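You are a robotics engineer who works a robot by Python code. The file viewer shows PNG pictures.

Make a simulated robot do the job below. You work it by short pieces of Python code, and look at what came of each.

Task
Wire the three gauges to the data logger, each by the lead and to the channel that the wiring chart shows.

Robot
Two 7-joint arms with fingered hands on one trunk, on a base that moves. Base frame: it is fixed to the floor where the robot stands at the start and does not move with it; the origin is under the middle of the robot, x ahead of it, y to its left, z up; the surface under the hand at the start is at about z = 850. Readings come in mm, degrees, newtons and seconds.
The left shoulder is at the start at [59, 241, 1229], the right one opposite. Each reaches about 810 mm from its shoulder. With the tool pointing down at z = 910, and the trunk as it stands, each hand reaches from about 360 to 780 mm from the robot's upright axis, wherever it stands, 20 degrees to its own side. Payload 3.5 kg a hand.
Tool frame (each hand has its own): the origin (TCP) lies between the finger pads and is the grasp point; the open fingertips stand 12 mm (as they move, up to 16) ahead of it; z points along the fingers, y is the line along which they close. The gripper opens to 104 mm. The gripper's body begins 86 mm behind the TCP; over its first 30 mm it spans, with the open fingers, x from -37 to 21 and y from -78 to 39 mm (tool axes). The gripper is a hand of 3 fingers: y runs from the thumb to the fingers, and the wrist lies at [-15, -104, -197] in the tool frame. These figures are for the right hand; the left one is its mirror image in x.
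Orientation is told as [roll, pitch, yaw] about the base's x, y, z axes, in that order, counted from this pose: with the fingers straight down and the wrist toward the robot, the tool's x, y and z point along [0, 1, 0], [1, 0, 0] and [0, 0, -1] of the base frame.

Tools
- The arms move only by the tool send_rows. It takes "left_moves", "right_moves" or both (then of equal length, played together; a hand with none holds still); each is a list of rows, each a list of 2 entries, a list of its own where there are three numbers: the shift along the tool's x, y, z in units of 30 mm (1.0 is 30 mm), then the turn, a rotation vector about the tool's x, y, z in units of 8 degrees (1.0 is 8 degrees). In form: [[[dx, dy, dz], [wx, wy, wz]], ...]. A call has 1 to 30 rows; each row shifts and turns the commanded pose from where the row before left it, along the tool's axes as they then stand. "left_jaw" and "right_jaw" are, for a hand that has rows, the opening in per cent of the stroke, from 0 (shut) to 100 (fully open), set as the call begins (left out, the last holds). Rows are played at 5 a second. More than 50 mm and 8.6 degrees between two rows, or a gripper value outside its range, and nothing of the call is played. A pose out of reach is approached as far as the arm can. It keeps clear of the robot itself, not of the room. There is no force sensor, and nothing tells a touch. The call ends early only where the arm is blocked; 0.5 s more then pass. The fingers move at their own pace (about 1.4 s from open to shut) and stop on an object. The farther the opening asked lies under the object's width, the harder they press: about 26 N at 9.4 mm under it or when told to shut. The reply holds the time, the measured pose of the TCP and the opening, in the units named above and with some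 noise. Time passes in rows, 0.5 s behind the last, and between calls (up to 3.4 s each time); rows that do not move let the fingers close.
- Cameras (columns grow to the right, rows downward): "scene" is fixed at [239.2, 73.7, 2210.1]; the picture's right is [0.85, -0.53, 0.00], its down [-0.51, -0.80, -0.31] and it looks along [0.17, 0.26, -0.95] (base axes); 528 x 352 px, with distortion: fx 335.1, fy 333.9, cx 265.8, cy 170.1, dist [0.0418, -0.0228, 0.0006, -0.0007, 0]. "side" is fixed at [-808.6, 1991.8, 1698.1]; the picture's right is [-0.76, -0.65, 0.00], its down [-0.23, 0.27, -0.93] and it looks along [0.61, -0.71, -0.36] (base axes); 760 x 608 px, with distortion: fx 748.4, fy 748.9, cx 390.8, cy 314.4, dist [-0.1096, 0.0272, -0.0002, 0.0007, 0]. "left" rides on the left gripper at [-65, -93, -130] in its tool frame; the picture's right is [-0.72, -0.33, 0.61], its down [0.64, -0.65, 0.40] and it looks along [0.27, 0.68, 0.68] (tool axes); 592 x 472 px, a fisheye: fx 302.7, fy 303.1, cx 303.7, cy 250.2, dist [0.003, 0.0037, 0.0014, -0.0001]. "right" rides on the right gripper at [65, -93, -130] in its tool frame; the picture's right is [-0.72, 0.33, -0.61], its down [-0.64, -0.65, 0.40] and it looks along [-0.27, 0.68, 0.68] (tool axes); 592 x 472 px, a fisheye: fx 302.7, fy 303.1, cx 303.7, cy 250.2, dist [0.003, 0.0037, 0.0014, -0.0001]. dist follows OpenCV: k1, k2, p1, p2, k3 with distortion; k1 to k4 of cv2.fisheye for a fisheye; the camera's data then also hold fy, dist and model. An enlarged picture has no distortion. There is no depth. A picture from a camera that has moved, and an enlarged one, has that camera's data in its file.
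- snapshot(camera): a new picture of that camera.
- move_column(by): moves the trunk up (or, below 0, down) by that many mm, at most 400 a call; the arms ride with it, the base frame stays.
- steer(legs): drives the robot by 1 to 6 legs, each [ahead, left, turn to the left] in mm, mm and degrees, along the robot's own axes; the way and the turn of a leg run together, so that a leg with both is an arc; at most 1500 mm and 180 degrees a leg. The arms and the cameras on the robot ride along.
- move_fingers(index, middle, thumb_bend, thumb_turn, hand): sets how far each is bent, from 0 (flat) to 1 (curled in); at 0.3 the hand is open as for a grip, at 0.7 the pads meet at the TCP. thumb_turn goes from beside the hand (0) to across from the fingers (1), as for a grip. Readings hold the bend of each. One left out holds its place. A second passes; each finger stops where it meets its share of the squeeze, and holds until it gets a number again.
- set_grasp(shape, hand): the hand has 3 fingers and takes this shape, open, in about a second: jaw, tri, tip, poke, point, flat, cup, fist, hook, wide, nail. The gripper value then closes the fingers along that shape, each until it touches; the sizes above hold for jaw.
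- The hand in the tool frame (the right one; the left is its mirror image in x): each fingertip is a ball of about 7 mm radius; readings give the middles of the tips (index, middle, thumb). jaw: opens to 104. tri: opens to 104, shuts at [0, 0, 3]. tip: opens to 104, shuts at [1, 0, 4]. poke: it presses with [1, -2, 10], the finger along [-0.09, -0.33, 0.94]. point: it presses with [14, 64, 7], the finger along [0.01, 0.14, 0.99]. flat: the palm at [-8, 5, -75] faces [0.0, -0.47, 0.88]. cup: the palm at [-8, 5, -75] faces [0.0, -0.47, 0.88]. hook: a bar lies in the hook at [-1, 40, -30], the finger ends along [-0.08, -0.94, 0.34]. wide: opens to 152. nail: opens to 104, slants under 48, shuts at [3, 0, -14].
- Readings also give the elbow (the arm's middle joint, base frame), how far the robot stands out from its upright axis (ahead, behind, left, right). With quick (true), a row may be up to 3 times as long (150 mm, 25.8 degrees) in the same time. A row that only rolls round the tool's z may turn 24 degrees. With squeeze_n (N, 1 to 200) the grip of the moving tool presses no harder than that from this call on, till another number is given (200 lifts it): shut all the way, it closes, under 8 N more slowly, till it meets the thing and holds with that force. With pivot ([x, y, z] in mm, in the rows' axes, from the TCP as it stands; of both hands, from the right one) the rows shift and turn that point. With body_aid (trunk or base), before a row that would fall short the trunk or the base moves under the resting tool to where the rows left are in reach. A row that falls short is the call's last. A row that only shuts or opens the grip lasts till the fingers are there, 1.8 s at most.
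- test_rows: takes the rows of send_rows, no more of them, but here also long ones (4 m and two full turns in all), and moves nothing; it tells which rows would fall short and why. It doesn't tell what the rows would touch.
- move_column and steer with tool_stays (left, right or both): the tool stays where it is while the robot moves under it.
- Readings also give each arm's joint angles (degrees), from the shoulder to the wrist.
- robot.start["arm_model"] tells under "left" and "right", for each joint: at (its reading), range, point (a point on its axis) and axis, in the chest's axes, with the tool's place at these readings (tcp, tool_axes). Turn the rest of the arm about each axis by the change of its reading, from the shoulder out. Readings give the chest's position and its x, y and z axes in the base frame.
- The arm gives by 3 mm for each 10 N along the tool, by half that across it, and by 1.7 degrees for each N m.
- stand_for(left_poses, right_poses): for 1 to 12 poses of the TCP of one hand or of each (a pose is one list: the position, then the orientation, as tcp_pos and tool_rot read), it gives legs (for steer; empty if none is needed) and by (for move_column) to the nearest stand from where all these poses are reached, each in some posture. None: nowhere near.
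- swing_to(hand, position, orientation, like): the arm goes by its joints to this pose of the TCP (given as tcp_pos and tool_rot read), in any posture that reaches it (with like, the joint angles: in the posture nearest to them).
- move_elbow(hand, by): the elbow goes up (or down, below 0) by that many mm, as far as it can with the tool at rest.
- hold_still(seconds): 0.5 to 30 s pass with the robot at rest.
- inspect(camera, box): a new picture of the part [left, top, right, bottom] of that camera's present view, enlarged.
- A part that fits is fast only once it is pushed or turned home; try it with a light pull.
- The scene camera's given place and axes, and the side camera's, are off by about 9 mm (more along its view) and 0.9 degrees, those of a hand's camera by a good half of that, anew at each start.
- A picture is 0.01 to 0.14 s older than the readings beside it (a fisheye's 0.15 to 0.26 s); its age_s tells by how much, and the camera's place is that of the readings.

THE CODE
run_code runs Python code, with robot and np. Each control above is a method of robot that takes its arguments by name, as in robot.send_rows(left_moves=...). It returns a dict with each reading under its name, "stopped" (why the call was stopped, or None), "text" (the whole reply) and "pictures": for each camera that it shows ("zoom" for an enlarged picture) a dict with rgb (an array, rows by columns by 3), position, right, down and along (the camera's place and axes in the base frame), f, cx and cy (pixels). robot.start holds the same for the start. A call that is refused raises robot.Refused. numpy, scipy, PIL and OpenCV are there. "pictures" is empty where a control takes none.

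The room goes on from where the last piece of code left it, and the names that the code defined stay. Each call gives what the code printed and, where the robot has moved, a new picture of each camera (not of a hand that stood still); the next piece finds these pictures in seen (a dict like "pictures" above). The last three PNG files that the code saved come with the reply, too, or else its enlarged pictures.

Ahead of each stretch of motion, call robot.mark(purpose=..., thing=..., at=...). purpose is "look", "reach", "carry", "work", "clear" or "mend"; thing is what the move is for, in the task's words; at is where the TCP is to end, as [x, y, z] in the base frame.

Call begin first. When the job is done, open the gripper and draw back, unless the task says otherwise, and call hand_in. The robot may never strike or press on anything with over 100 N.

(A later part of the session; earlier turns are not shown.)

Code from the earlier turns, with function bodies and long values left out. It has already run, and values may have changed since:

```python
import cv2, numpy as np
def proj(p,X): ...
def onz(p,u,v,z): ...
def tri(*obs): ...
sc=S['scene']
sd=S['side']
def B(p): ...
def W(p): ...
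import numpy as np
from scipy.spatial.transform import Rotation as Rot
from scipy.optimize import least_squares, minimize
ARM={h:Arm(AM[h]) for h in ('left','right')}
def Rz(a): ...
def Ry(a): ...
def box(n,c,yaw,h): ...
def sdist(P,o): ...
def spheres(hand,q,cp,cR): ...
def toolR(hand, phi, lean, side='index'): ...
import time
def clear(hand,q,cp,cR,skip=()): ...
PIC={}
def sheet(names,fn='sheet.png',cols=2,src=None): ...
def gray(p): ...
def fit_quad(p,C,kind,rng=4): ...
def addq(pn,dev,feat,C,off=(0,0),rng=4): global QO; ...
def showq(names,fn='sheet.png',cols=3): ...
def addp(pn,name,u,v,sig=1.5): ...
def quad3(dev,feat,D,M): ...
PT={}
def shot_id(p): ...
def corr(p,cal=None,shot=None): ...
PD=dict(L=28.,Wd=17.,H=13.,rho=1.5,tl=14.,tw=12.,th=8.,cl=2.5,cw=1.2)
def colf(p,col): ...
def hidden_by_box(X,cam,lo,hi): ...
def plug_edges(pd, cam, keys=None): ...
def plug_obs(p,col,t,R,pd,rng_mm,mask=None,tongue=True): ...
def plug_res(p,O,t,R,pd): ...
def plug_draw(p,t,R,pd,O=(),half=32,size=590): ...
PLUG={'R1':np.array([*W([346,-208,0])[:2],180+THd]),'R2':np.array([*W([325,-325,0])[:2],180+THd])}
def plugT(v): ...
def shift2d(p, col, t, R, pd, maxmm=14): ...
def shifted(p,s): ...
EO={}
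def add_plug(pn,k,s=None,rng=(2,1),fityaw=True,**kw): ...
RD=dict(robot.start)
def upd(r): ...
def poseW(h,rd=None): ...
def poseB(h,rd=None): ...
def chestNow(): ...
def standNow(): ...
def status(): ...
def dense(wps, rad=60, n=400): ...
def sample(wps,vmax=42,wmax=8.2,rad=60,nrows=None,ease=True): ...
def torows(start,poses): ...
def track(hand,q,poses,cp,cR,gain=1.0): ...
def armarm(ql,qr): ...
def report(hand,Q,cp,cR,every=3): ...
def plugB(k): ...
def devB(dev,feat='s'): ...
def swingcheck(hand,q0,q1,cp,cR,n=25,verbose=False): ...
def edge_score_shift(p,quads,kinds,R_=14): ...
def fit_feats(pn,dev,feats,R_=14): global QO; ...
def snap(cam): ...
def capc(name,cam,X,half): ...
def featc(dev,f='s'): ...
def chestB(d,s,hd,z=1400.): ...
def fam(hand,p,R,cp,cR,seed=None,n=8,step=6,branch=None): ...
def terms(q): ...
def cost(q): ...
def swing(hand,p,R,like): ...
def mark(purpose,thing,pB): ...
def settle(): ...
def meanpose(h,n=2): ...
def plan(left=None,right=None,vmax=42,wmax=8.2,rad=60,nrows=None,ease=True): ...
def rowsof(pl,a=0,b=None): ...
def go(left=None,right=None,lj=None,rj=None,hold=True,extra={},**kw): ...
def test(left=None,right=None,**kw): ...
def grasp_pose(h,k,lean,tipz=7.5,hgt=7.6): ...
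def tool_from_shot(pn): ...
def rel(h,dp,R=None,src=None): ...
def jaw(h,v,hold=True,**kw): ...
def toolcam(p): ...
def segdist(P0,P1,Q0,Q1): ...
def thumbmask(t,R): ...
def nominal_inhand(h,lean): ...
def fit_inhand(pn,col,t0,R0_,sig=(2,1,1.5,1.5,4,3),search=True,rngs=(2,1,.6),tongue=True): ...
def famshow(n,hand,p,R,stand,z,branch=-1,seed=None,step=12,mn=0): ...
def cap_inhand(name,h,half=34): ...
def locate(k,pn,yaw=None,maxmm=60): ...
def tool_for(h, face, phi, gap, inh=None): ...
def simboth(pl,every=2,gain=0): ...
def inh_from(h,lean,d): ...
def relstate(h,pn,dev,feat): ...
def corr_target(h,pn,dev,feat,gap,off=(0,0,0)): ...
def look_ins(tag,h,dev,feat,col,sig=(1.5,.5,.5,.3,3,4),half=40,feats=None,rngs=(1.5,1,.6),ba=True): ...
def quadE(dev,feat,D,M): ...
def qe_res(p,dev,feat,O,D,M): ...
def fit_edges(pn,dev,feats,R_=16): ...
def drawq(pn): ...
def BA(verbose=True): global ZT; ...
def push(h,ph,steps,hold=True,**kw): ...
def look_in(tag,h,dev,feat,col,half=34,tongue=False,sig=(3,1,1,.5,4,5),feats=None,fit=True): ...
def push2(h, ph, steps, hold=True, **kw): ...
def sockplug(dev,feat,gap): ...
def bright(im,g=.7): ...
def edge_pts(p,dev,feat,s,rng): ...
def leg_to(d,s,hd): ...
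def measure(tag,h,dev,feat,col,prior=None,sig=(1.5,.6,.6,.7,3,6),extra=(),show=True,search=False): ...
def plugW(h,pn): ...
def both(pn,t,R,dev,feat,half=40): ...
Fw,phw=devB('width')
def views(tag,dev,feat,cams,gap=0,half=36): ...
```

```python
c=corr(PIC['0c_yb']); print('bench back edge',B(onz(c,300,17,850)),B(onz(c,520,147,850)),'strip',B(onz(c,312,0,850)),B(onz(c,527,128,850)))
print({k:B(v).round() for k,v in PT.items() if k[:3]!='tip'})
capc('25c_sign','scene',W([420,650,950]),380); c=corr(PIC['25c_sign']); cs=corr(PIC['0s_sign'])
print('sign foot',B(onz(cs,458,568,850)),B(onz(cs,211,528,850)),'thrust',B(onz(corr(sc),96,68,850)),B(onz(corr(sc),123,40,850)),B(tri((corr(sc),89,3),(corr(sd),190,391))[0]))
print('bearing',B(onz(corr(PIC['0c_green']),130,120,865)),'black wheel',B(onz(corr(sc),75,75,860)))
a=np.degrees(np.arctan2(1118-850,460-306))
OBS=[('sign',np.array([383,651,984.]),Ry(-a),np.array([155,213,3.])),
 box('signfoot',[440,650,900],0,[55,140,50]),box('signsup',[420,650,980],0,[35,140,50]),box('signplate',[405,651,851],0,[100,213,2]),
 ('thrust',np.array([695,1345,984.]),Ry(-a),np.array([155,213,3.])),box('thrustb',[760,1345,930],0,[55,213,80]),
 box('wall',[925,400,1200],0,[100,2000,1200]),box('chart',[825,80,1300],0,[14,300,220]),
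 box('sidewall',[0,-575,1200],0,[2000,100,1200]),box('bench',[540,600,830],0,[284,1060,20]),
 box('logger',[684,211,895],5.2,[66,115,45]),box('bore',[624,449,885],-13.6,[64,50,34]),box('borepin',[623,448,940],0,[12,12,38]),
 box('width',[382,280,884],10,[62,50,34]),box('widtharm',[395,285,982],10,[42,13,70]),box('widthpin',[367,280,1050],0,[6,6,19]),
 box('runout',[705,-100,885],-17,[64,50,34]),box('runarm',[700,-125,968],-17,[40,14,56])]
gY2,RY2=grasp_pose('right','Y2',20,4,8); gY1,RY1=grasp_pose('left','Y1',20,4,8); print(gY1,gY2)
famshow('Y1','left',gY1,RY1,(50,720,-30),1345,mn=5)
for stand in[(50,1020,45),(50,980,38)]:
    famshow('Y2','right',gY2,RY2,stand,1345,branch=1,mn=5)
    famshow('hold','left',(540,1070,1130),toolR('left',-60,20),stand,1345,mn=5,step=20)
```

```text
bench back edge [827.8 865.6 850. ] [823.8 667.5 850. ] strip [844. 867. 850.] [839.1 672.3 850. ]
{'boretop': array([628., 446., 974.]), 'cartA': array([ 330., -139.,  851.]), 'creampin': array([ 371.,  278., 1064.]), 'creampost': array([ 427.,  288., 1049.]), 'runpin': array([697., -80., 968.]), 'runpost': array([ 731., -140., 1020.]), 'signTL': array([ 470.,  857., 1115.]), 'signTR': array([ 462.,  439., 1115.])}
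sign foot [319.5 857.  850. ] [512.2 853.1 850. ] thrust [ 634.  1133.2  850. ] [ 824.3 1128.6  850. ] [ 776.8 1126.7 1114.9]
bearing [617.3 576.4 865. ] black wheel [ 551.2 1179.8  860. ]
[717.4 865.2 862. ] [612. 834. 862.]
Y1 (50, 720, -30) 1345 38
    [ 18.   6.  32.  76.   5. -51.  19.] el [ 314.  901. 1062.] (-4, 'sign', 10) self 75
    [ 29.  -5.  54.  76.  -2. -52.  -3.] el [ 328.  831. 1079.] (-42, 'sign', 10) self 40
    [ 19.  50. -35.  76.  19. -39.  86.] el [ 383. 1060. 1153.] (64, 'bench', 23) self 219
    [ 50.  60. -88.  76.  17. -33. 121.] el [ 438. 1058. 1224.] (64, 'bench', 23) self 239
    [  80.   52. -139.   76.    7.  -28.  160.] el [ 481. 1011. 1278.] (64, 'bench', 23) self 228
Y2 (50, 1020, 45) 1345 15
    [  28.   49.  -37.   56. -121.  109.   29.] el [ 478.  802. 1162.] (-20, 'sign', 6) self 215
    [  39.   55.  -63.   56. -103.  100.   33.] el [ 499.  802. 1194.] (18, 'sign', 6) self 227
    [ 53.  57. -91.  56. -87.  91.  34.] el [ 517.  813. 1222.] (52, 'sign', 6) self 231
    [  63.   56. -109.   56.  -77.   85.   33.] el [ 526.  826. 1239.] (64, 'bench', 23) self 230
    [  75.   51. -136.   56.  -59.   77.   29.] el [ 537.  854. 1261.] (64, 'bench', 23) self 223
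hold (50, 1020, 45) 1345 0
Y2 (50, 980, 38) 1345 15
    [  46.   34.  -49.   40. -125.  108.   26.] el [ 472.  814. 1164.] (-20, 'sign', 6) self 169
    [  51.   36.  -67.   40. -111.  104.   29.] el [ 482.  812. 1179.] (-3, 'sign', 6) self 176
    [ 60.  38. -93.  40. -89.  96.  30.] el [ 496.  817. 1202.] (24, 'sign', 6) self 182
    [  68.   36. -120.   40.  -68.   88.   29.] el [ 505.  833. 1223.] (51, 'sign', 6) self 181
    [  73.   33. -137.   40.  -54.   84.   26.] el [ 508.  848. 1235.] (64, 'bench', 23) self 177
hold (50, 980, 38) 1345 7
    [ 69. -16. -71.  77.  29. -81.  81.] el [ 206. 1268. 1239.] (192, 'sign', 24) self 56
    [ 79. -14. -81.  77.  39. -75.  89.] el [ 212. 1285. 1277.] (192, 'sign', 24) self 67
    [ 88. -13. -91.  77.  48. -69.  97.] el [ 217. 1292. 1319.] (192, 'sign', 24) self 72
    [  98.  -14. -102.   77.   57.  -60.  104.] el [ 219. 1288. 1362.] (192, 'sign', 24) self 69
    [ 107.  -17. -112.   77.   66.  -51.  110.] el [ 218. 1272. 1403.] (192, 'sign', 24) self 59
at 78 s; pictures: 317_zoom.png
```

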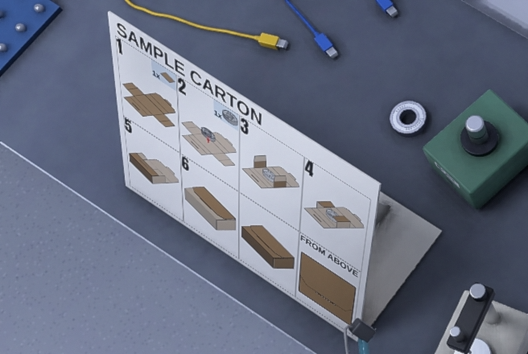

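```python
OBS[0]=('sign',np.array([392,648,982.]),Ry(-np.degrees(np.arctan2(265,150))),np.array([153,213,4.]))
SB=(50,970,36); SA=(50,720,-30)
cB,RB=chestB(*SB,z=1345)
qg=min(fam('right',gY2,RY2,cB,RB,seed=[68,36,-120,40,-68,88,29],n=0,step=4,branch=1),key=lambda q:abs(q[2]+125)); print(np.round(qg),clear('right',qg,cB,RB))
for top,Rtop in[((590,810,1170),RY2),((590,800,1170),toolR('right',-55,20))]:
    P=sample([(gY2,RY2),(gY2+[0,0,120],RY2),(np.array(top,float),Rtop)],vmax=35); Q,ok=track('right',qg,P,cB,RB,0); print(ok); report('right',Q,cB,RB,2)
qReady=Q[-1]
# where the ready pose sweeps while the base goes from A to B
for f in np.linspace(0,1,7):
    st_=np.array(SA)*(1-f)+np.array(SB)*f; c,Rc=chestB(*st_,z=1345); print(np.round(st_),np.round(Rc@ARM['right'].fk(qReady)[0]+c),clear('right',qReady,c,Rc))
cp,cR=chestNow(); pr_,Rr=meanpose('right')
wr=[(pr_+[-16,0,50],Rr),((225,215,1050),toolR('right',10,20))]
P=sample([(pr_,Rr)]+[(np.array(p,float),R) for p,R in wr]); Q,ok=track('right',RD['right_joint angles'],P,cp,cR,1); report('right',Q,cp,cR,2)
print(swingcheck('right',Q[-1],qReady,cp,cR,25,True))
```

```text
[  69.   28. -125.   31.  -63.   89.   25.] (41, 'sign', 6)
True
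   right 0 [  73.   32. -126.   39.  -64.   89.   29.] (62, 'sign', 6) self 174 elbow [ 503.  829. 1235.]
   right 2 [  85.   41. -127.   58.  -65.   92.   37.] (93, 'wall', 19) self 200 elbow [ 520.  794. 1292.]
   right 4 [  95.   47. -128.   70.  -66.   97.   42.] (96, 'wall', 19) self 216 elbow [ 523.  763. 1335.]
   right 6 [ 105.   53. -128.   79.  -66.  104.   46.] (97, 'sign', 23) self 228 elbow [ 517.  733. 1369.]
   right 8 [ 114.   57. -127.   85.  -64.  112.   49.] (111, 'wall', 19) self 236 elbow [ 507.  708. 1395.]
   right 10 [ 121.   57. -130.   87.  -62.  115.   50.] (115, 'wall', 19) self 237 elbow [ 501.  701. 1412.]
True
   right 0 [  73.   32. -126.   39.  -64.   89.   29.] (63, 'sign', 6) self 174 elbow [ 503.  829. 1235.]
   right 2 [  85.   41. -127.   58.  -65.   92.   37.] (93, 'wall', 19) self 200 elbow [ 520.  793. 1292.]
   right 4 [  96.   47. -129.   72.  -68.   97.   41.] (96, 'sign', 23) self 216 elbow [ 523.  761. 1337.]
   right 6 [ 107.   53. -129.   85.  -70.  104.   42.] (91, 'sign', 23) self 229 elbow [ 515.  729. 1374.]
   right 8 [ 117.   58. -129.   94.  -72.  113.   41.] (118, 'sign', 23) self 239 elbow [ 503.  700. 1400.]
   right 10 [ 125.   59. -133.   97.  -70.  115.   39.] (129, 'wall', 24) self 240 elbow [ 495.  691. 1420.]
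[ 50. 720. -30.] [ 114.  158. 1170.] (263, 'widthpin', 20)
[ 50. 762. -19.] [ 220.  222. 1170.] (193, 'widthpin', 23)
[ 50. 803.  -8.] [ 320.  306. 1170.] (165, 'widthpin', 23)
[ 50. 845.   3.] [ 410.  408. 1170.] (115, 'sign', 23)
[ 50. 887.  14.] [ 487.  527. 1170.] (105, 'sign', 23)
[ 50. 928.  25.] [ 548.  658. 1170.] (121, 'sign', 23)
[ 50. 970.  36.] [ 590.  800. 1170.] (129, 'wall', 24)
   right 0 [ 22.   3. -37.  61. -26. -89. 133.] (59, 'widtharm', 23) self 25 elbow [   5.  205. 1172.]
   right 2 [  15.    9.  -37.   87.  -25. -102.  126.] (87, 'widtharm', 24) self 59 elbow [ -24.  165. 1160.]
   right 4 [   7.   13.  -31.  108.  -28. -109.  117.] (136, 'widtharm', 23) self 56 elbow [ -61.  137. 1153.]
   right 6 [   3.   12.  -27.  117.  -32. -110.  110.] (165, 'widtharm', 23) self 48 elbow [ -83.  136. 1149.]
[[ 225.  215. 1050.]
 [ 351.  319. 1171.]
 [ 372.  439. 1284.]
 [ 323.  528. 1324.]
 [ 269.  546. 1286.]
 [ 250.  476. 1218.]
 [ 257.  335. 1182.]
 [ 252.  164. 1207.]
 [ 208.   14. 1283.]]
{'cl': (129, 'widthpin', 23), 'self': 48, 'tip': 71, 'dev': 431, 'sink': 0, 'len': 1158}
at 78 s; pictures: none, as the robot has not moved
```

```python
A=ARM['right']; cp,cR=chestNow()
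wr=[(pr_+[-16,0,50],Rr),((215,200,1000),toolR('right',25,20))]
P=sample([(pr_,Rr)]+[(np.array(p,float),R) for p,R in wr]); Qr_,ok=track('right',RD['right_joint angles'],P,cp,cR,1); q_ret=Qr_[-1]; print(np.round(q_ret))
P=sample([(gY2,RY2),(gY2+[0,0,140],RY2)],vmax=35); Qb,ok=track('right',qg,P,cB,RB,0); q_pre=Qb[-1]; print(np.round(q_pre))
def swingfast(hand,q0,q1,c,Rc,obs,n=9):
    Q=np.linspace(q0,q1,n); P=[];cl=1e9;sf=1e9
    for q in Q:
        C,r=spheres(hand,q,np.zeros(3),np.eye(3)); p=ARM[hand].fk(q)[0]; P.append(Rc@p+c)
        sf=min(sf,(sdist(C[4:],TORSO)-r[4:]).min()); C=np.vstack([C,p])@Rc.T+c; r=np.r_[r,30]
        for o in obs: cl=min(cl,(sdist(C,o)-r).min())
    P=np.array(P); L=np.linalg.norm(P[-1]-P[0]); e=(P[-1]-P[0])/L; t=np.clip((P-P[0])@e,0,L)
    return cl,sf,np.linalg.norm(P-P[0]-t[:,None]*e,axis=1).max(),min(P[0,2],P[-1,2])-P[:,2].min(),np.linalg.norm(np.diff(P,axis=0),axis=1).sum()
TORSO=box('t',[-10,0,-130],0,[140,150,220])
ob=lambda *n:[o for o in OBS if o[0] in n]
o1=ob('sign','widtharm','widthpin','bench'); o2=ob('sign','wall','borepin','bench')
sweep=[chestB(*(np.array(SA)*(1-f)+np.array(SB)*f),z=1345) for f in(0,.3,.55,.8)]
def terms(q):
    a=swingfast('right',q_ret,q,cp,cR,o1); b=swingfast('right',q,q_pre,cB,RB,o2)
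    C,r=spheres('right',q,np.zeros(3),np.eye(3)); C=np.vstack([C,A.fk(q)[0]]); r=np.r_[r,30]
    sw=min((sdist(C@Rc.T+c,o)-r).min() for c,Rc in sweep for o in o1)
    return a,b,sw,A.margin(q)
def cost(q):
    a,b,sw,m=terms(q); pen=max(0,50-sw)+3*max(0,22-m)
    for t in(a,b): pen+=max(0,60-t[0])+max(0,45-t[1])+max(0,t[2]-165)+max(0,t[3]-30)
    return a[4]+b[4]+np.linalg.norm(q-q_ret)*2+np.linalg.norm(q-q_pre)*2+10*pen
t0=time.time()
for s_ in((q_ret+q_pre)/2,[60,30,-90,100,-60,40,90],[40,40,-60,110,-90,70,90]):
    s_=np.array(s_,float); s=minimize(cost,s_,method='Nelder-Mead',options=dict(maxfev=500,initial_simplex=np.vstack([s_,s_+20*np.eye(7)])))
    p,R,_,_=A.fk(s.x); print(round(s.fun),np.round(s.x),[np.round(t).tolist() for t in terms(s.x)],np.round(p),time.time()-t0)
```

```text
[ -6.  22. -26. 117. -25. -92. 108.]
[  94.   45. -128.   68.  -66.   97.   41.]
1484 [ 42.  77. -35.  83. -55.  46. 132.] [[60.0, 63.0, 139.0, 0.0, 500.0], [61.0, 212.0, 101.0, 30.0, 347.0], 98.0, 40.0] [ 513. -436. -149.] 12.609328269958496
1486 [ 49. 104. -52. 114. -33.  35.  47.] [[60.0, 63.0, 148.0, 0.0, 506.0], [60.0, 212.0, 92.0, 30.0, 361.0], 95.0, 30.0] [ 426. -399. -100.] 25.241913557052612
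1449 [ 40.  77. -33.  82. -63.  55. 105.] [[60.0, 63.0, 165.0, 0.0, 507.0], [65.0, 212.0, 88.0, 32.0, 304.0], 57.0, 60.0] [ 492. -469. -190.] 37.871156454086304
at 78 s; pictures: none, as the robot has not moved
```

```python
qM=np.array([43,80,-37,86,-54,46,115.]); print([np.round(t).tolist() for t in terms(qM)])
mark('clear','red lead',wr[-1][0])
jaw('right',28,hold=False); print(RD['right_gripper_width'])
pr_,Rr=meanpose('right',1); wr[0]=(pr_+[-16,0,50],Rr)
go(right=wr,hold=False); status()
q_ret=np.array(RD['right_joint angles']); print([np.round(t).tolist() for t in terms(qM)])
views('26','width','s',['right','side','scene'],gap=0)
```

```text
[[59.0, 63.0, 146.0, 0.0, 510.0], [68.0, 212.0, 96.0, 30.0, 345.0], 101.0, 57.0]
32.1
t 81.2 stopped None stand [-181.1  419.     8. ] chest [-340.3, 302.1, 1445.9] tilt 0.7
left [ 179.4  809.1 1248.7] [-9.6 -0.1 43.8] w 31.3 q [  28.   57.  -16.  133.   39. -104.   76.] elbow [-126.9  919.2 1308. ] clear (342, 'sign', 23) tips [[0.0, 21.3, 3.6], [9.6, -3.1, -47.4], [0.0, -21.6, 1.8]]
right [213.8 200.2 999.6] [ 19.9   0.1 -65. ] w 32.1 q [ -3.  27. -32. 116. -20. -95. 114.] elbow [ -98.7   61.7 1168.2] clear (165, 'widtharm', 23) tips [[0.4, 23.0, 3.8], [-9.3, -4.0, -47.4], [-1.0, -23.3, 2.7]]
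[[60.0, 72.0, 140.0, 0.0, 506.0], [68.0, 212.0, 96.0, 30.0, 345.0], 101.0, 57.0]
at 81 s; pictures: scene, right, side, a.png
```

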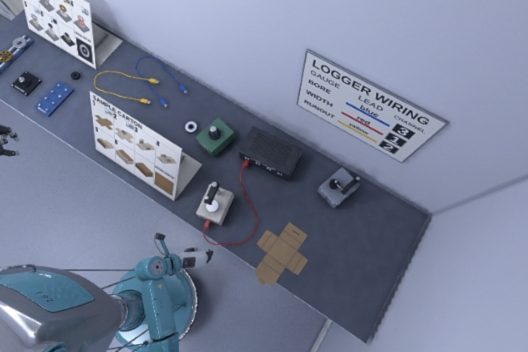

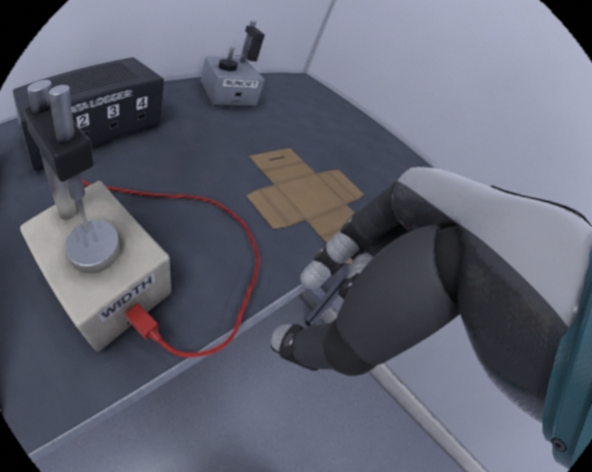

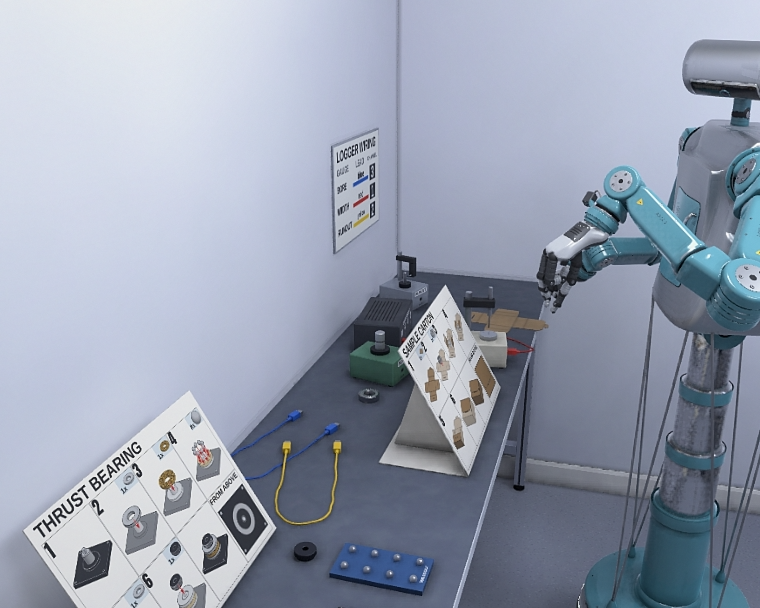

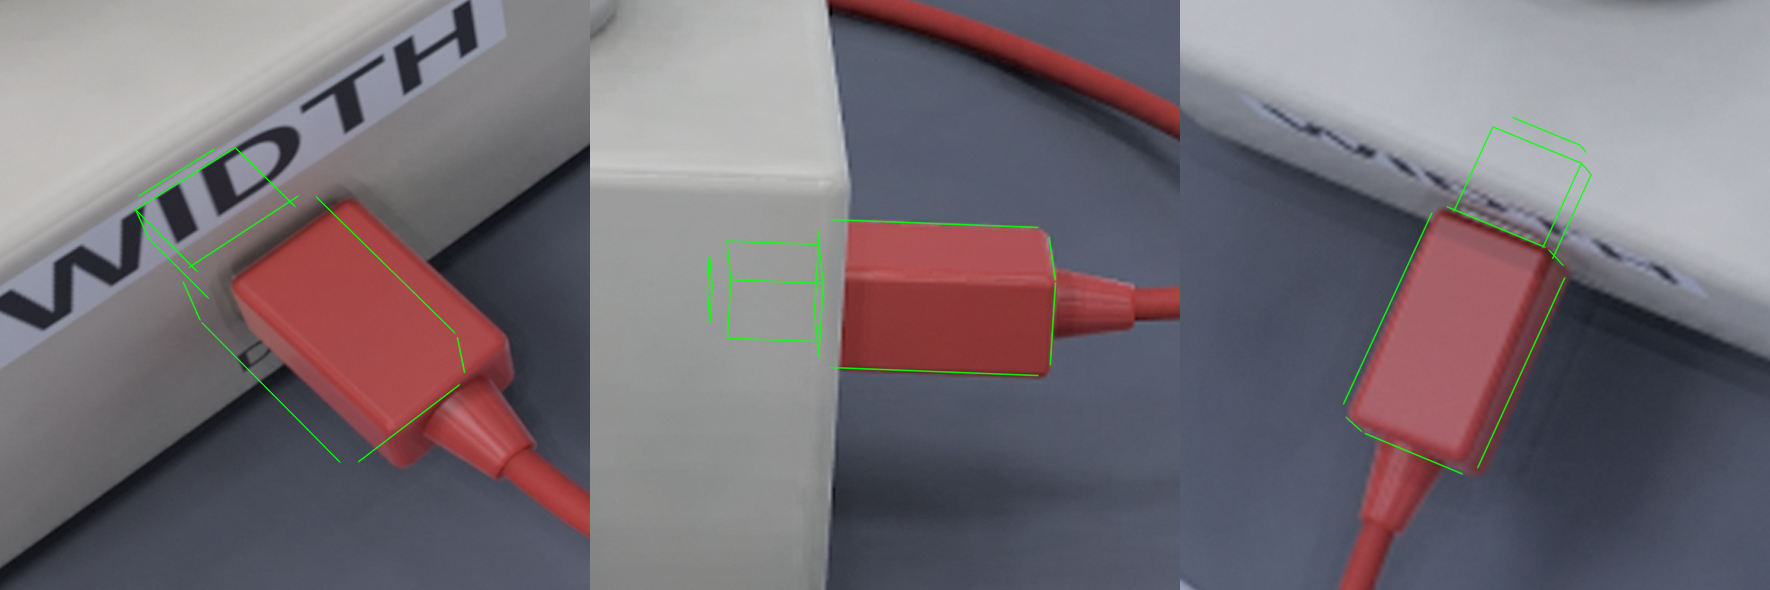

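```python
cp,cR=chestNow(); p,R,_,_=ARM['right'].fk(qM)
mark('reach','yellow lead',cR@p+cp)
r=swing('right',cR@p+cp,cR@R,qM); status()
qr=np.array(RD['right_joint angles']); ql=np.array(RD['left_joint angles'])
def arc(a,b,n=8):
    a=np.array(a,float); b=np.array(b,float); th=np.radians(b[2]-a[2]); out=[]
    for f in np.linspace(0,1,n):
        k=f if abs(th)<1e-6 else np.sin(f*th/2)/np.sin(th/2)
        v=Rz(np.degrees(-th/2+f*th/2))@np.array([*(b[:2]-a[:2]),0])*k; out.append((a[0]+v[0],a[1]+v[1],a[2]+f*(b[2]-a[2])))
    return out
for st_ in arc(standNow(),SA):
    c,Rc=chestB(*st_,z=1446); print(np.round(st_),np.round(Rc@ARM['left'].fk(ql)[0]+c),clear('left',ql,c,Rc),np.round(Rc@ARM['right'].fk(qr)[0]+c),clear('right',qr,c,Rc))
```

```text
t 84.6 stopped None stand [-181.1  419.     8. ] chest [-340.4, 302.1, 1446.4] tilt 0.6
left [ 179.4  809.1 1248.7] [-9.6 -0.1 43.8] w 31.3 q [  28.   57.  -16.  133.   39. -104.   76.] elbow [-126.9  919.2 1308. ] clear (342, 'sign', 23) tips [[0.0, 21.3, 3.6], [9.6, -3.1, -47.4], [0.0, -21.6, 1.8]]
right [ 381.7   49.6 1295.9] [-14.  -24.4  56.8] w 32.1 q [ 45.  80. -39.  86. -53.  46. 114.] elbow [ -21.5  -99.3 1413.2] clear (320, 'sidewall', 10) tips [[0.4, 23.0, 3.8], [-9.3, -4.0, -47.4], [-1.0, -23.3, 2.7]]
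[-181.  419.    8.] [ 179.  810. 1252.] (345, 'sign', 23) [ 380.   51. 1301.] (320, 'sidewall', 10)
[-161.  470.    3.] [ 234.  825. 1252.] (301, 'sign', 23) [ 363.   51. 1301.] (350, 'sidewall', 10)
[-136.  520.   -3.] [ 291.  836. 1252.] (260, 'sign', 23) [ 346.   53. 1301.] (366, 'widthpin', 23)
[-107.  567.   -8.] [ 348.  841. 1252.] (226, 'sign', 23) [ 329.   56. 1301.] (365, 'widthpin', 23)
[-73. 610. -14.] [ 406.  840. 1252.] (203, 'sign', 23) [ 312.   61. 1301.] (364, 'widthpin', 23)
[-36. 651. -19.] [ 463.  834. 1252.] (193, 'sign', 23) [ 296.   67. 1301.] (362, 'widthpin', 23)
[  5. 687. -25.] [ 519.  823. 1252.] (198, 'sign', 23) [ 281.   75. 1301.] (361, 'widthpin', 23)
[ 50. 720. -30.] [ 574.  806. 1252.] (217, 'sign', 23) [ 266.   84. 1301.] (359, 'widthpin', 23)
at 85 s; pictures: scene, right, side
```

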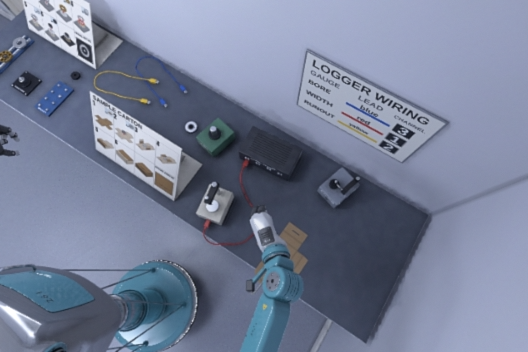

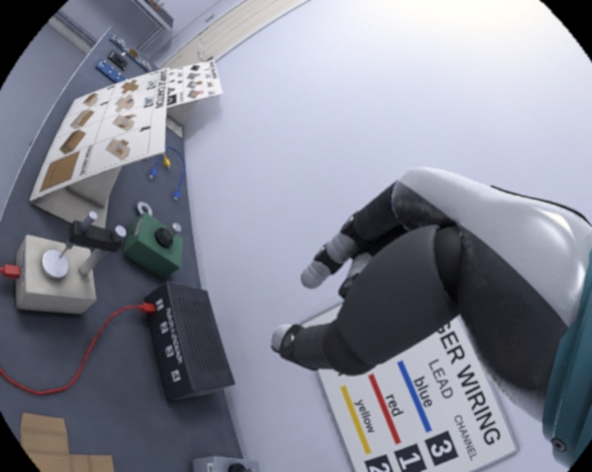

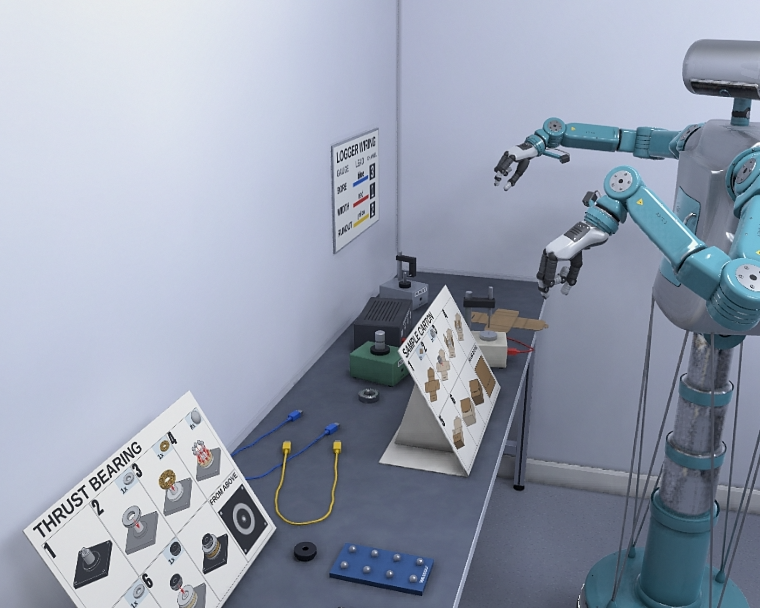

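```python
mark('reach','yellow lead',(574,806,1250))
r=upd(robot.steer(legs=[leg_to(*SA)])); print(r['stopped']); status()
```

```text
None
t 87.7 stopped None stand [ 45.  716.  -29.7] chest [-261.1, 670.0, 1446.7] tilt 0.8
left [ 572.7  804.4 1249.2] [-9.5 -0.1  5.6] w 31.3 q [  28.   57.  -16.  133.   39. -104.   76.] elbow [ 400.7 1079.6 1308.2] clear (213, 'sign', 23) tips [[0.0, 21.3, 3.6], [9.6, -3.1, -47.4], [0.0, -21.6, 1.8]]
right [ 264.7   82.4 1296.4] [-14.  -24.5  18.9] w 32.1 q [ 45.  80. -39.  86. -53.  46. 114.] elbow [-143.9  215.  1410.4] clear (356, 'widthpin', 23) tips [[0.4, 23.0, 3.8], [-9.3, -4.0, -47.4], [-1.0, -23.3, 2.7]]
at 88 s; pictures: scene, right, left, side
```

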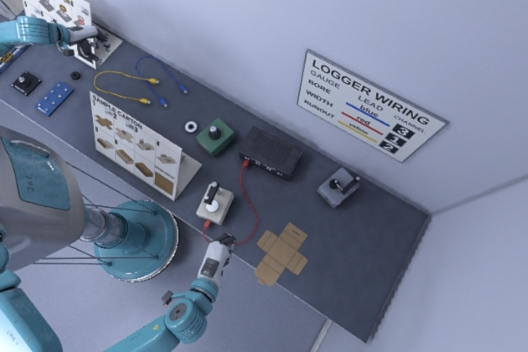

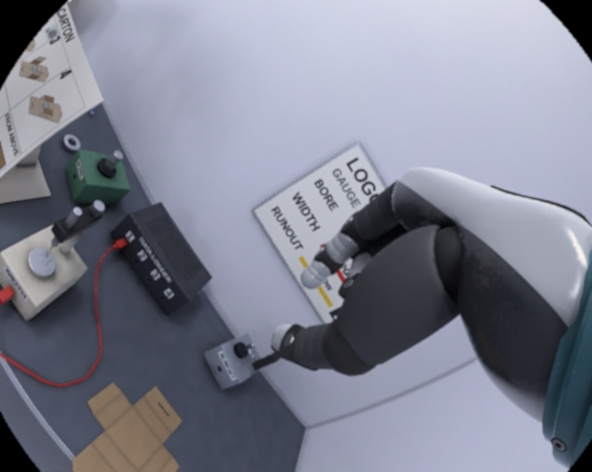

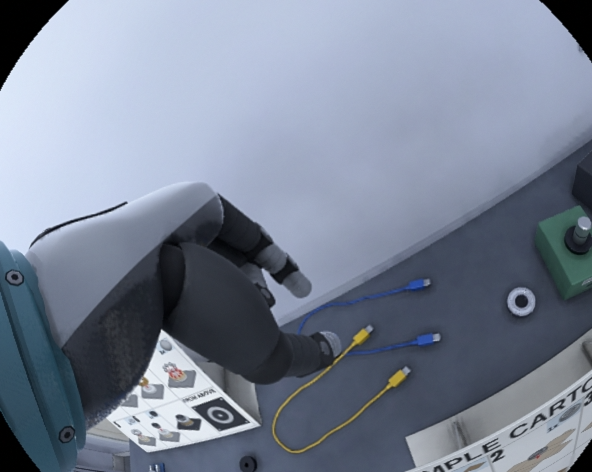

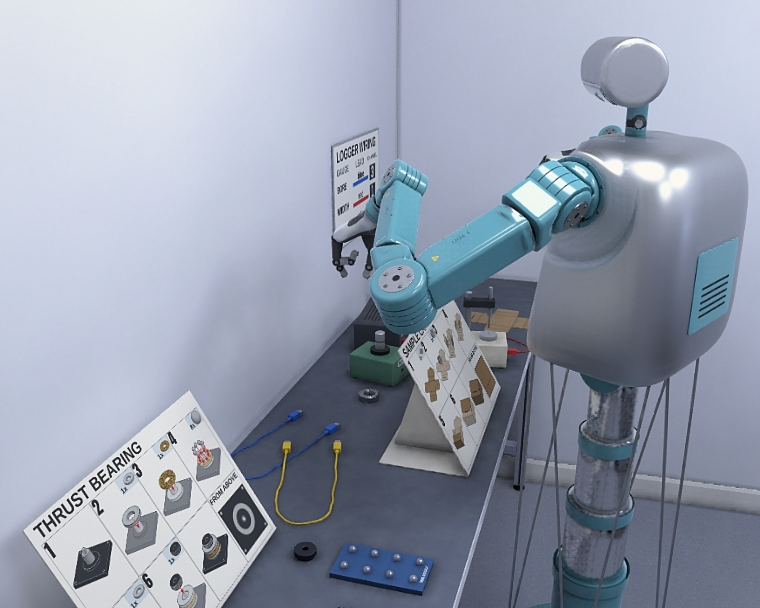

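```python
p,R=meanpose('left',1); famshow('low','left',p-[0,0,100],R,standNow(),1346,seed=RD['left_joint angles'])
```

```text
low (np.float64(45.02365130889791), np.float64(716.0394687604971), np.float64(-29.700000000000003)) 1346 18
    [  24.   46.   -4.  135.   32. -113.   64.] el [ 393. 1041. 1158.] (108, 'sign', 10) self 183
    [ 37.  69. -27. 135.  46. -97.  85.] el [ 410. 1104. 1260.] (129, 'sign', 23) self 183
    [ 66.  78. -61. 135.  50. -87.  94.] el [ 414. 1116. 1317.] (129, 'sign', 23) self 183
    [ 106.   79. -105.  135.   52.  -81.   99.] el [ 415. 1117. 1357.] (129, 'sign', 23) self 183
    [ 137.   74. -140.  135.   54.  -73.  105.] el [ 414. 1111. 1399.] (129, 'sign', 23) self 183
at 88 s; pictures: none, as the robot has not moved
```

```python
mark('reach','yellow lead',p-[0,0,100])
upd(robot.move_column(by=-100)); settle(); status()
for k in('Y1','Y2','B1','B2'):
    capc('27l_'+k,'left',plugT(PLUG[k])[0],36); print(k,add_plug('27l_'+k,k))
capc('27l_bore','left',featc('bore'),55); capc('27r_bore','right',featc('bore'),55)
fit_edges('27r_bore','bore',['s','lab'])
BA()
sheet([plug_draw(corr(PIC['27l_'+k]),*plugT(PLUG[k]),PD,EO[('27l_'+k,k)],size=440) for k in('Y1','Y2','B1','B2')]+[drawq('27r_bore')[:440,:440]],'a.png',3)
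gY1,RY1=grasp_pose('left','Y1',20,4,8); print(gY1)
wl=[(gY1+[0,0,110],RY1),(gY1+[0,0,25],RY1)]
Q=simboth(plan(left=wl,vmax=36))
```

```text
t 90.0 stopped None stand [ 45.2 716.2 -29.7] chest [-248.7, 669.6, 1347.2] tilt 2.4
left [ 574.4  805.  1148.7] [-9.5 -0.1  5.6] w 31.3 q [  25.   50.   -8.  135.   34. -110.   69.] elbow [ 399.  1061.8 1178.3] clear (122, 'sign', 12) tips [[0.0, 21.3, 3.6], [9.6, -3.1, -47.4], [0.0, -21.6, 1.8]]
right [ 267.3   83.8 1196.8] [-14.  -24.4  18.7] w 32.1 q [ 40.  82. -34.  88. -52.  44. 114.] elbow [-145.3  210.5 1317.6] clear (283, 'widthpin', 23) tips [[0.4, 23.0, 3.8], [-9.3, -4.0, -47.4], [-1.0, -23.3, 2.7]]
Y1 [-2.8 -2.  -0. ]
Y2 [-0.8 -3.4 -0. ]
B1 [-2.2 -3.4  0.6]
B2 [-1.6 -3.   0.8]
27r_bore shift [ 3. -7.] 13.7 [('s', [2.3, -7.3], 40, 0.14), ('lab', [3.5, -4.9], 30, 0.28)]
left [-0.26 -0.36  0.71  0.57 -0.19  0.11] +- [0.34 0.35 0.4  0.05 0.05 0.05]
right [-1.18  3.51  4.58 -0.02 -0.38 -0.07] +- [0.38 0.45 0.43 0.05 0.05 0.05]
scene [2.72 6.65 2.84 0.16 0.29 0.51] +- [2.5  2.1  0.86 0.09 0.1  0.04]
side [ -5.65   0.1  -10.77   0.27  -0.07   0.  ] +- [1.34 0.99 1.49 0.03 0.03 0.03]
bore [313.26 657.57 882.19  12.28] +- [0.36 0.43 0.48 0.28]
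log [473.02 448.57 882.11  30.47] +- [0.27 0.24 0.48 0.04]
run [617.83 201.21 882.12   7.97] +- [0.29 0.27 0.49 0.1 ]
width [174.94 380.82 881.98  35.22] +- [0.26 0.27 0.5  0.07]
{'pitch': 50.04, 'sw': 12.92, 'sh': 8.82, 'lw': 18.1, 'lh': 19.13, 'lz': 24.24, 'runw': 72.12, 'borew': 48.98, 'widthw': 60.03, 'gh': 15.02, 'gz': 25.17, 'rw': 13.71, 'rh': 9.56} ZT 850.3 it 2
shot max [0.96 0.97 0.73 0.16 0.24 0.22]
[717.2 865.4 862.1]
left True
   left 0 [  21.   51.   -7.  133.   33. -106.   69.] (120, 'sign', 13) self 193 elbow [ 392. 1065. 1172.]
   left 2 [ 12.  50.  -3. 124.  28. -92.  67.] (97, 'sign', 15) self 227 elbow [ 367. 1079. 1159.]
   left 4 [  9.  48.  -3. 113.  25. -79.  66.] (77, 'sign', 16) self 220 elbow [ 354. 1076. 1146.]
   left 6 [  9.  44.  -4.  99.  23. -66.  64.] (68, 'sign', 16) self 209 elbow [ 351. 1063. 1133.]
   left 8 [ 11.  39.  -6.  86.  20. -54.  63.] (66, 'sign', 15) self 194 elbow [ 346. 1043. 1118.]
   left 10 [ 11.  37.  -7.  79.  18. -48.  62.] (69, 'sign', 15) self 185 elbow [ 344. 1032. 1110.]
armarm [385, 385, 385, 385, 385, 385, 385, 385, 385, 385, 385]
every row is in reach
left fingertips at the last pose, as now bent (base frame): [[295.0, 1102.0, 883.0], [259.0, 1104.0, 928.0], [262.0, 1072.0, 885.0]]
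at 90 s; pictures: scene, right, left, side, a.png
```

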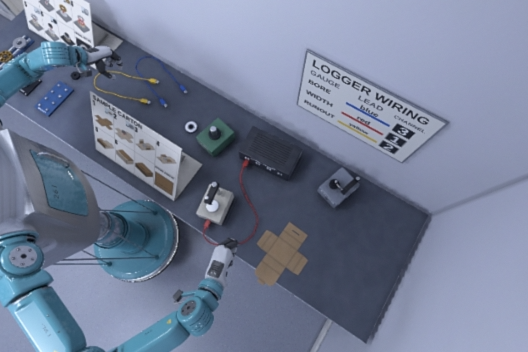

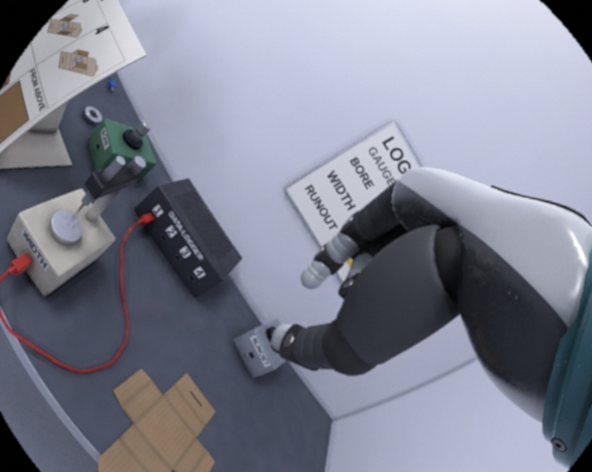

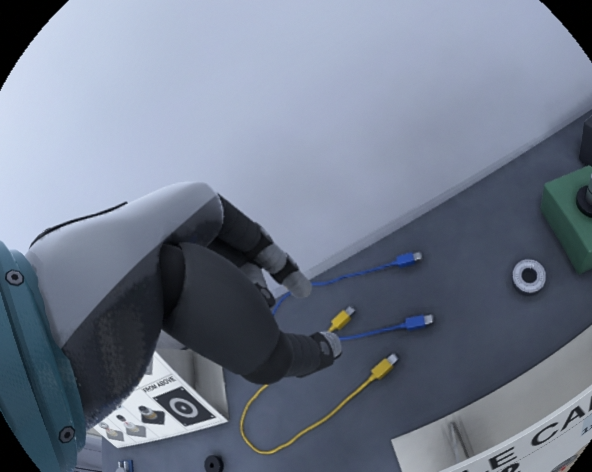

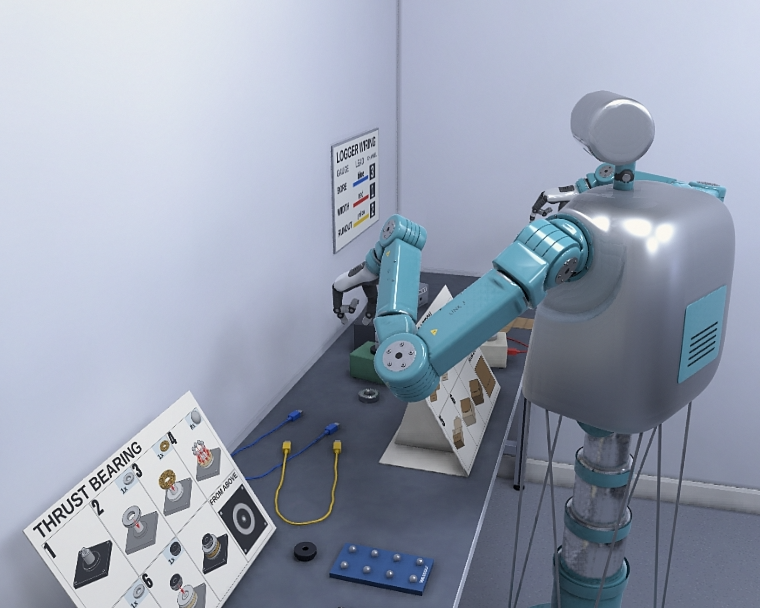

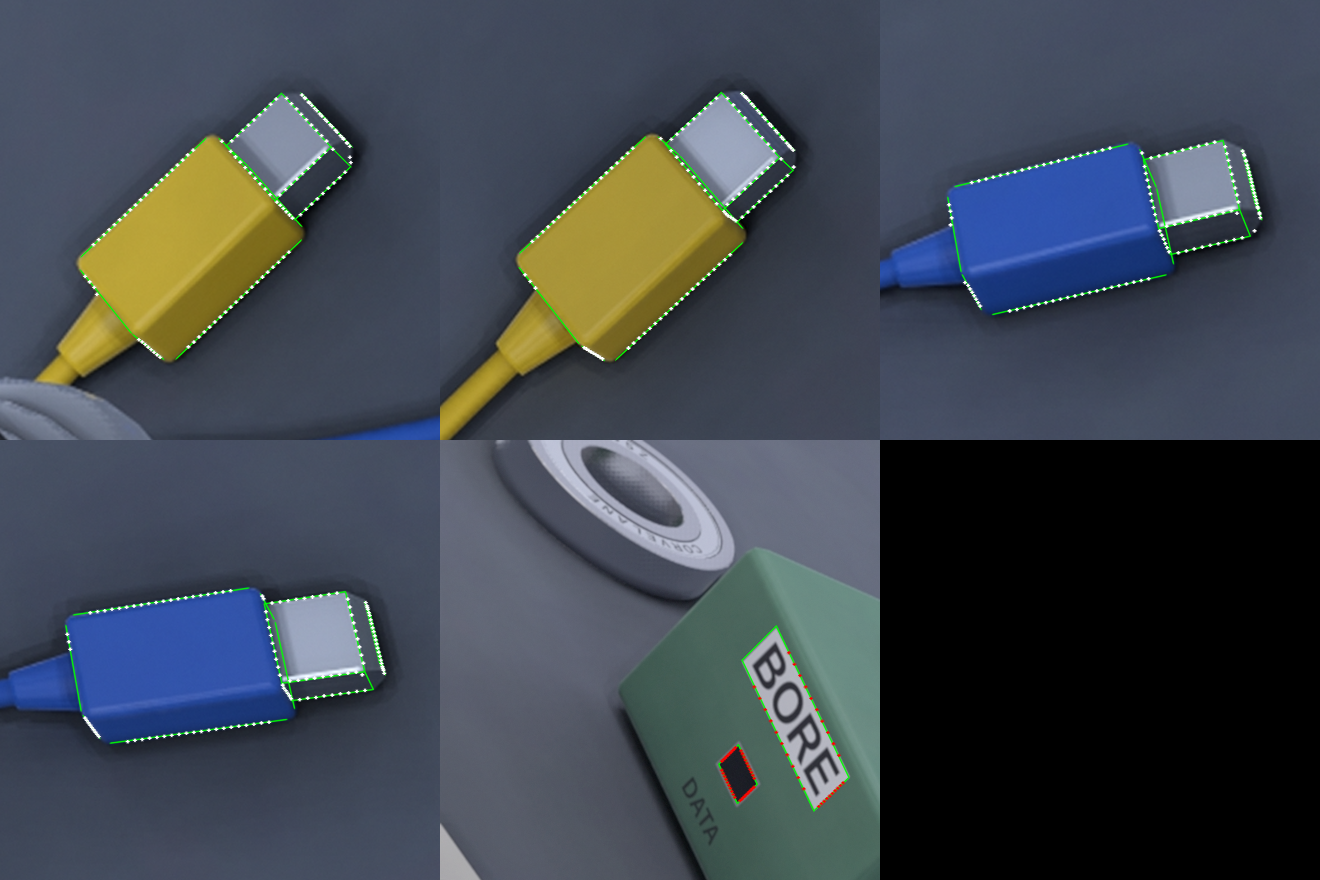

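```python
mark('reach','yellow lead',gY1)
go(left=wl,lj=24,vmax=36); status()
def pregrasp_look(tag,h,k,lean,hgt=8.):
    capc(tag,h,plugT(PLUG[k])[0]+Rz(PLUG[k][2])@[-8,0,6],42); print(add_plug(tag,k)); BA(False)
    pt,Rt=tool_from_shot(tag); g,Rg=grasp_pose(h,k,lean,4,hgt); tips=np.array(RD[h+'_fingertips'])[[0,2]]
    p=corr(PIC[tag]); q=dict(p); im=p['rgb'].copy()
    for x,c in[(tips@Rt.T+pt,(255,255,0)),(tips@Rg.T+g,(255,0,255))]:
        for X in W(x): cv2.circle(im,tuple(np.round(proj(p,X)).astype(int)),int(7*p['f']/((X-p['position'])@p['along'])),c,1,cv2.LINE_AA)
    q['rgb']=im; sheet([bright(plug_draw(q,*plugT(PLUG[k]),PD,EO[(tag,k)],half=40),.85)],'a.png',1)
    print('to go',g-pt,'turn',np.degrees(Rot.from_matrix(Rg@Rt.T).as_rotvec())); return rel(h,g-pt,Rg,Rt)
tg=pregrasp_look('28l','left','Y1',20)
```

```text
t 93.1 stopped None stand [ 45.2 716.2 -29.7] chest [-249.0, 670.4, 1347.7] tilt 2.4
left [716.2 865.2 886.6] [-20.   -0.2  17.7] w 25.0 q [ 11.  37.  -8.  80.  17. -49.  63.] elbow [ 341.5 1034.4 1110.3] clear (69, 'sign', 15) tips [[0.1, 20.0, 4.8], [9.6, -3.1, -47.4], [-0.1, -19.7, 2.9]]
right [ 267.3   83.8 1196.5] [-14.  -24.4  18.7] w 32.1 q [ 40.  82. -34.  88. -52.  45. 114.] elbow [-145.3  210.5 1316.3] clear (283, 'widthpin', 23) tips [[0.4, 23.0, 3.8], [-9.3, -4.0, -47.4], [-1.0, -23.3, 2.7]]
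[ 0.2 -6.7  0.1]
to go [  0.8   1.8 -23.7] turn [-0.1  0.1 -0.1]
at 93 s; pictures: scene, left, side, a.png
```

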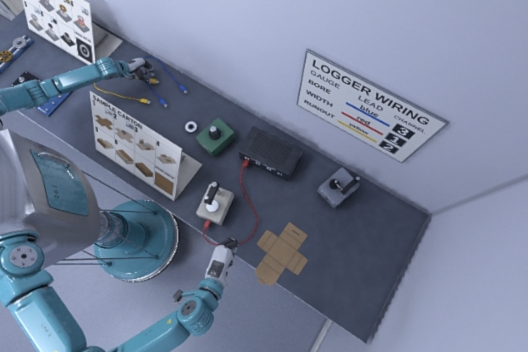

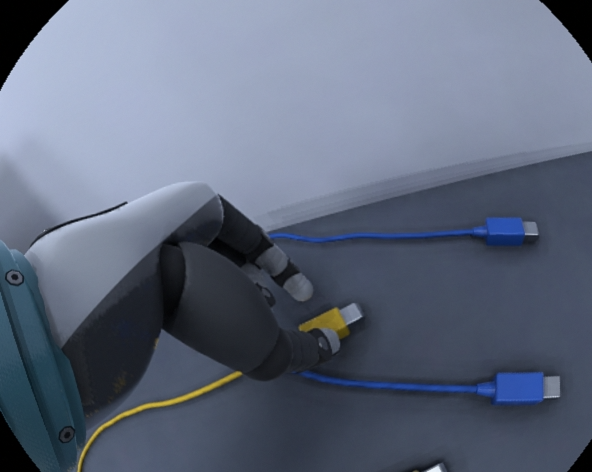

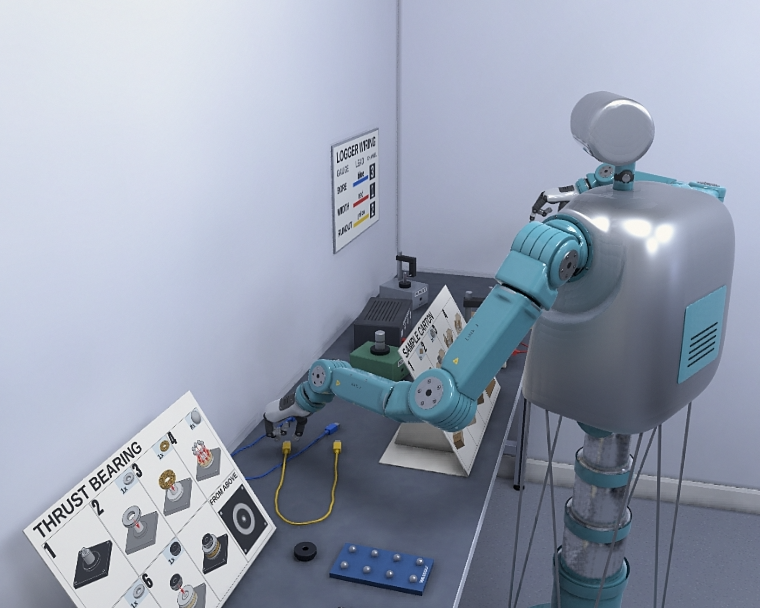

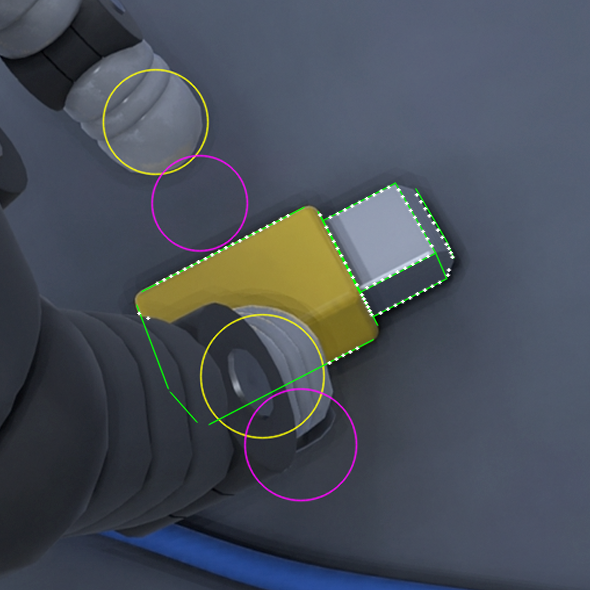

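```python
import inspect as _i
status()
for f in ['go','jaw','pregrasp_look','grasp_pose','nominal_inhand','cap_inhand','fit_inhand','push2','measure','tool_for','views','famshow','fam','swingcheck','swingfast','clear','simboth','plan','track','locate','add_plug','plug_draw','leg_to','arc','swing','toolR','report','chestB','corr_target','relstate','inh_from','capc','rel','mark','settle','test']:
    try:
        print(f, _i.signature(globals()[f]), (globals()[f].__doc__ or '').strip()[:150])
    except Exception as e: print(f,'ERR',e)
print(tg, gY1)
```

```text
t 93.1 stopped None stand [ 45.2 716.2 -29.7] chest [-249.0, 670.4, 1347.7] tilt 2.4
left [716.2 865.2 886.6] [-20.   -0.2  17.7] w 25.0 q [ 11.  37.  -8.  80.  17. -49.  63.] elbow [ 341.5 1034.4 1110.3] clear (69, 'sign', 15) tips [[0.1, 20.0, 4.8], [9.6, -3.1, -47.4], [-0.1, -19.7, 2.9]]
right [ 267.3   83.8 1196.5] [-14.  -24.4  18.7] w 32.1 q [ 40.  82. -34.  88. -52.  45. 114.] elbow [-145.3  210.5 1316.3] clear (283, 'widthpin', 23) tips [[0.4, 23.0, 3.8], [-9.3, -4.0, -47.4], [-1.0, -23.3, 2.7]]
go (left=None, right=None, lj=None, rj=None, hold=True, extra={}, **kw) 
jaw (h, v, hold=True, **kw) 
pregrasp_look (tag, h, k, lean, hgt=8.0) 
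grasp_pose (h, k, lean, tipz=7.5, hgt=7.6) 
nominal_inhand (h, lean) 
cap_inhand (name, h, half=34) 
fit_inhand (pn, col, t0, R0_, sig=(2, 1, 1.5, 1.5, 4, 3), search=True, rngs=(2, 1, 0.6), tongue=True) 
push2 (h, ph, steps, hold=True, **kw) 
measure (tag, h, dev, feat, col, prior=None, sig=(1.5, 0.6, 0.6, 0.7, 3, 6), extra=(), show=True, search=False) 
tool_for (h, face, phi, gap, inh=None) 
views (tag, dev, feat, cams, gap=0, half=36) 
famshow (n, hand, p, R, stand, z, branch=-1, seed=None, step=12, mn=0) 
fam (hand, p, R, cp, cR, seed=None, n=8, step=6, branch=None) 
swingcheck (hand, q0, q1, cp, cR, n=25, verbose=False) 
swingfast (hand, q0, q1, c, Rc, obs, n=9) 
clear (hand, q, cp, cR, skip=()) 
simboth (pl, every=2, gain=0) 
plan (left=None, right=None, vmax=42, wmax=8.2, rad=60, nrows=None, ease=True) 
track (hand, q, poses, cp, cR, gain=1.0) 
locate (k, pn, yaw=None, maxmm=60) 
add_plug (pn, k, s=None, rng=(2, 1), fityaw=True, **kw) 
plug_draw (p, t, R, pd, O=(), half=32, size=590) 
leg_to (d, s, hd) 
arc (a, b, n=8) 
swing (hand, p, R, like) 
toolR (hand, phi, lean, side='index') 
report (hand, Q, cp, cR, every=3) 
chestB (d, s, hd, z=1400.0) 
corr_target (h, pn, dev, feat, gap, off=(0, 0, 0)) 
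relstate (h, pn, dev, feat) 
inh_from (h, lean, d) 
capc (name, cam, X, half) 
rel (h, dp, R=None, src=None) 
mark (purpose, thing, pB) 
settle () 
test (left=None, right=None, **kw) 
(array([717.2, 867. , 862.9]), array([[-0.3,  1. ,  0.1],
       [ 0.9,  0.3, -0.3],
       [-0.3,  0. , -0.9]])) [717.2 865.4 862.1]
at 93 s; pictures: none, as the robot has not moved
```

```python
mark('reach','yellow lead',gY1)
go(left=[tg],vmax=9,hold=False)
jaw('left',0)
status()
print(RD.get('left_opening',None) if hasattr(RD,'get') else None)
```

```text
t 96.5 stopped None stand [ 45.2 716.2 -29.7] chest [-249.4, 669.0, 1347.1] tilt 2.4
left [717.5 866.5 863.4] [-20.   -0.1  17.7] w 10.8 q [ 12.  36. -10.  74.  17. -44.  63.] elbow [ 346.2 1026.6 1110.8] clear (64, 'bench', 23) tips [[-1.0, 11.1, 4.4], [8.3, -3.0, -57.4], [1.2, -13.0, 1.7]]
right [ 267.3   83.8 1196.5] [-14.  -24.4  18.7] w 32.1 q [ 40.  82. -34.  88. -52.  44. 114.] elbow [-144.8  209.4 1317.9] clear (283, 'widthpin', 23) tips [[0.4, 23.0, 3.8], [-9.3, -4.0, -47.4], [-1.0, -23.3, 2.7]]
None
at 96 s; pictures: scene, left, side
```

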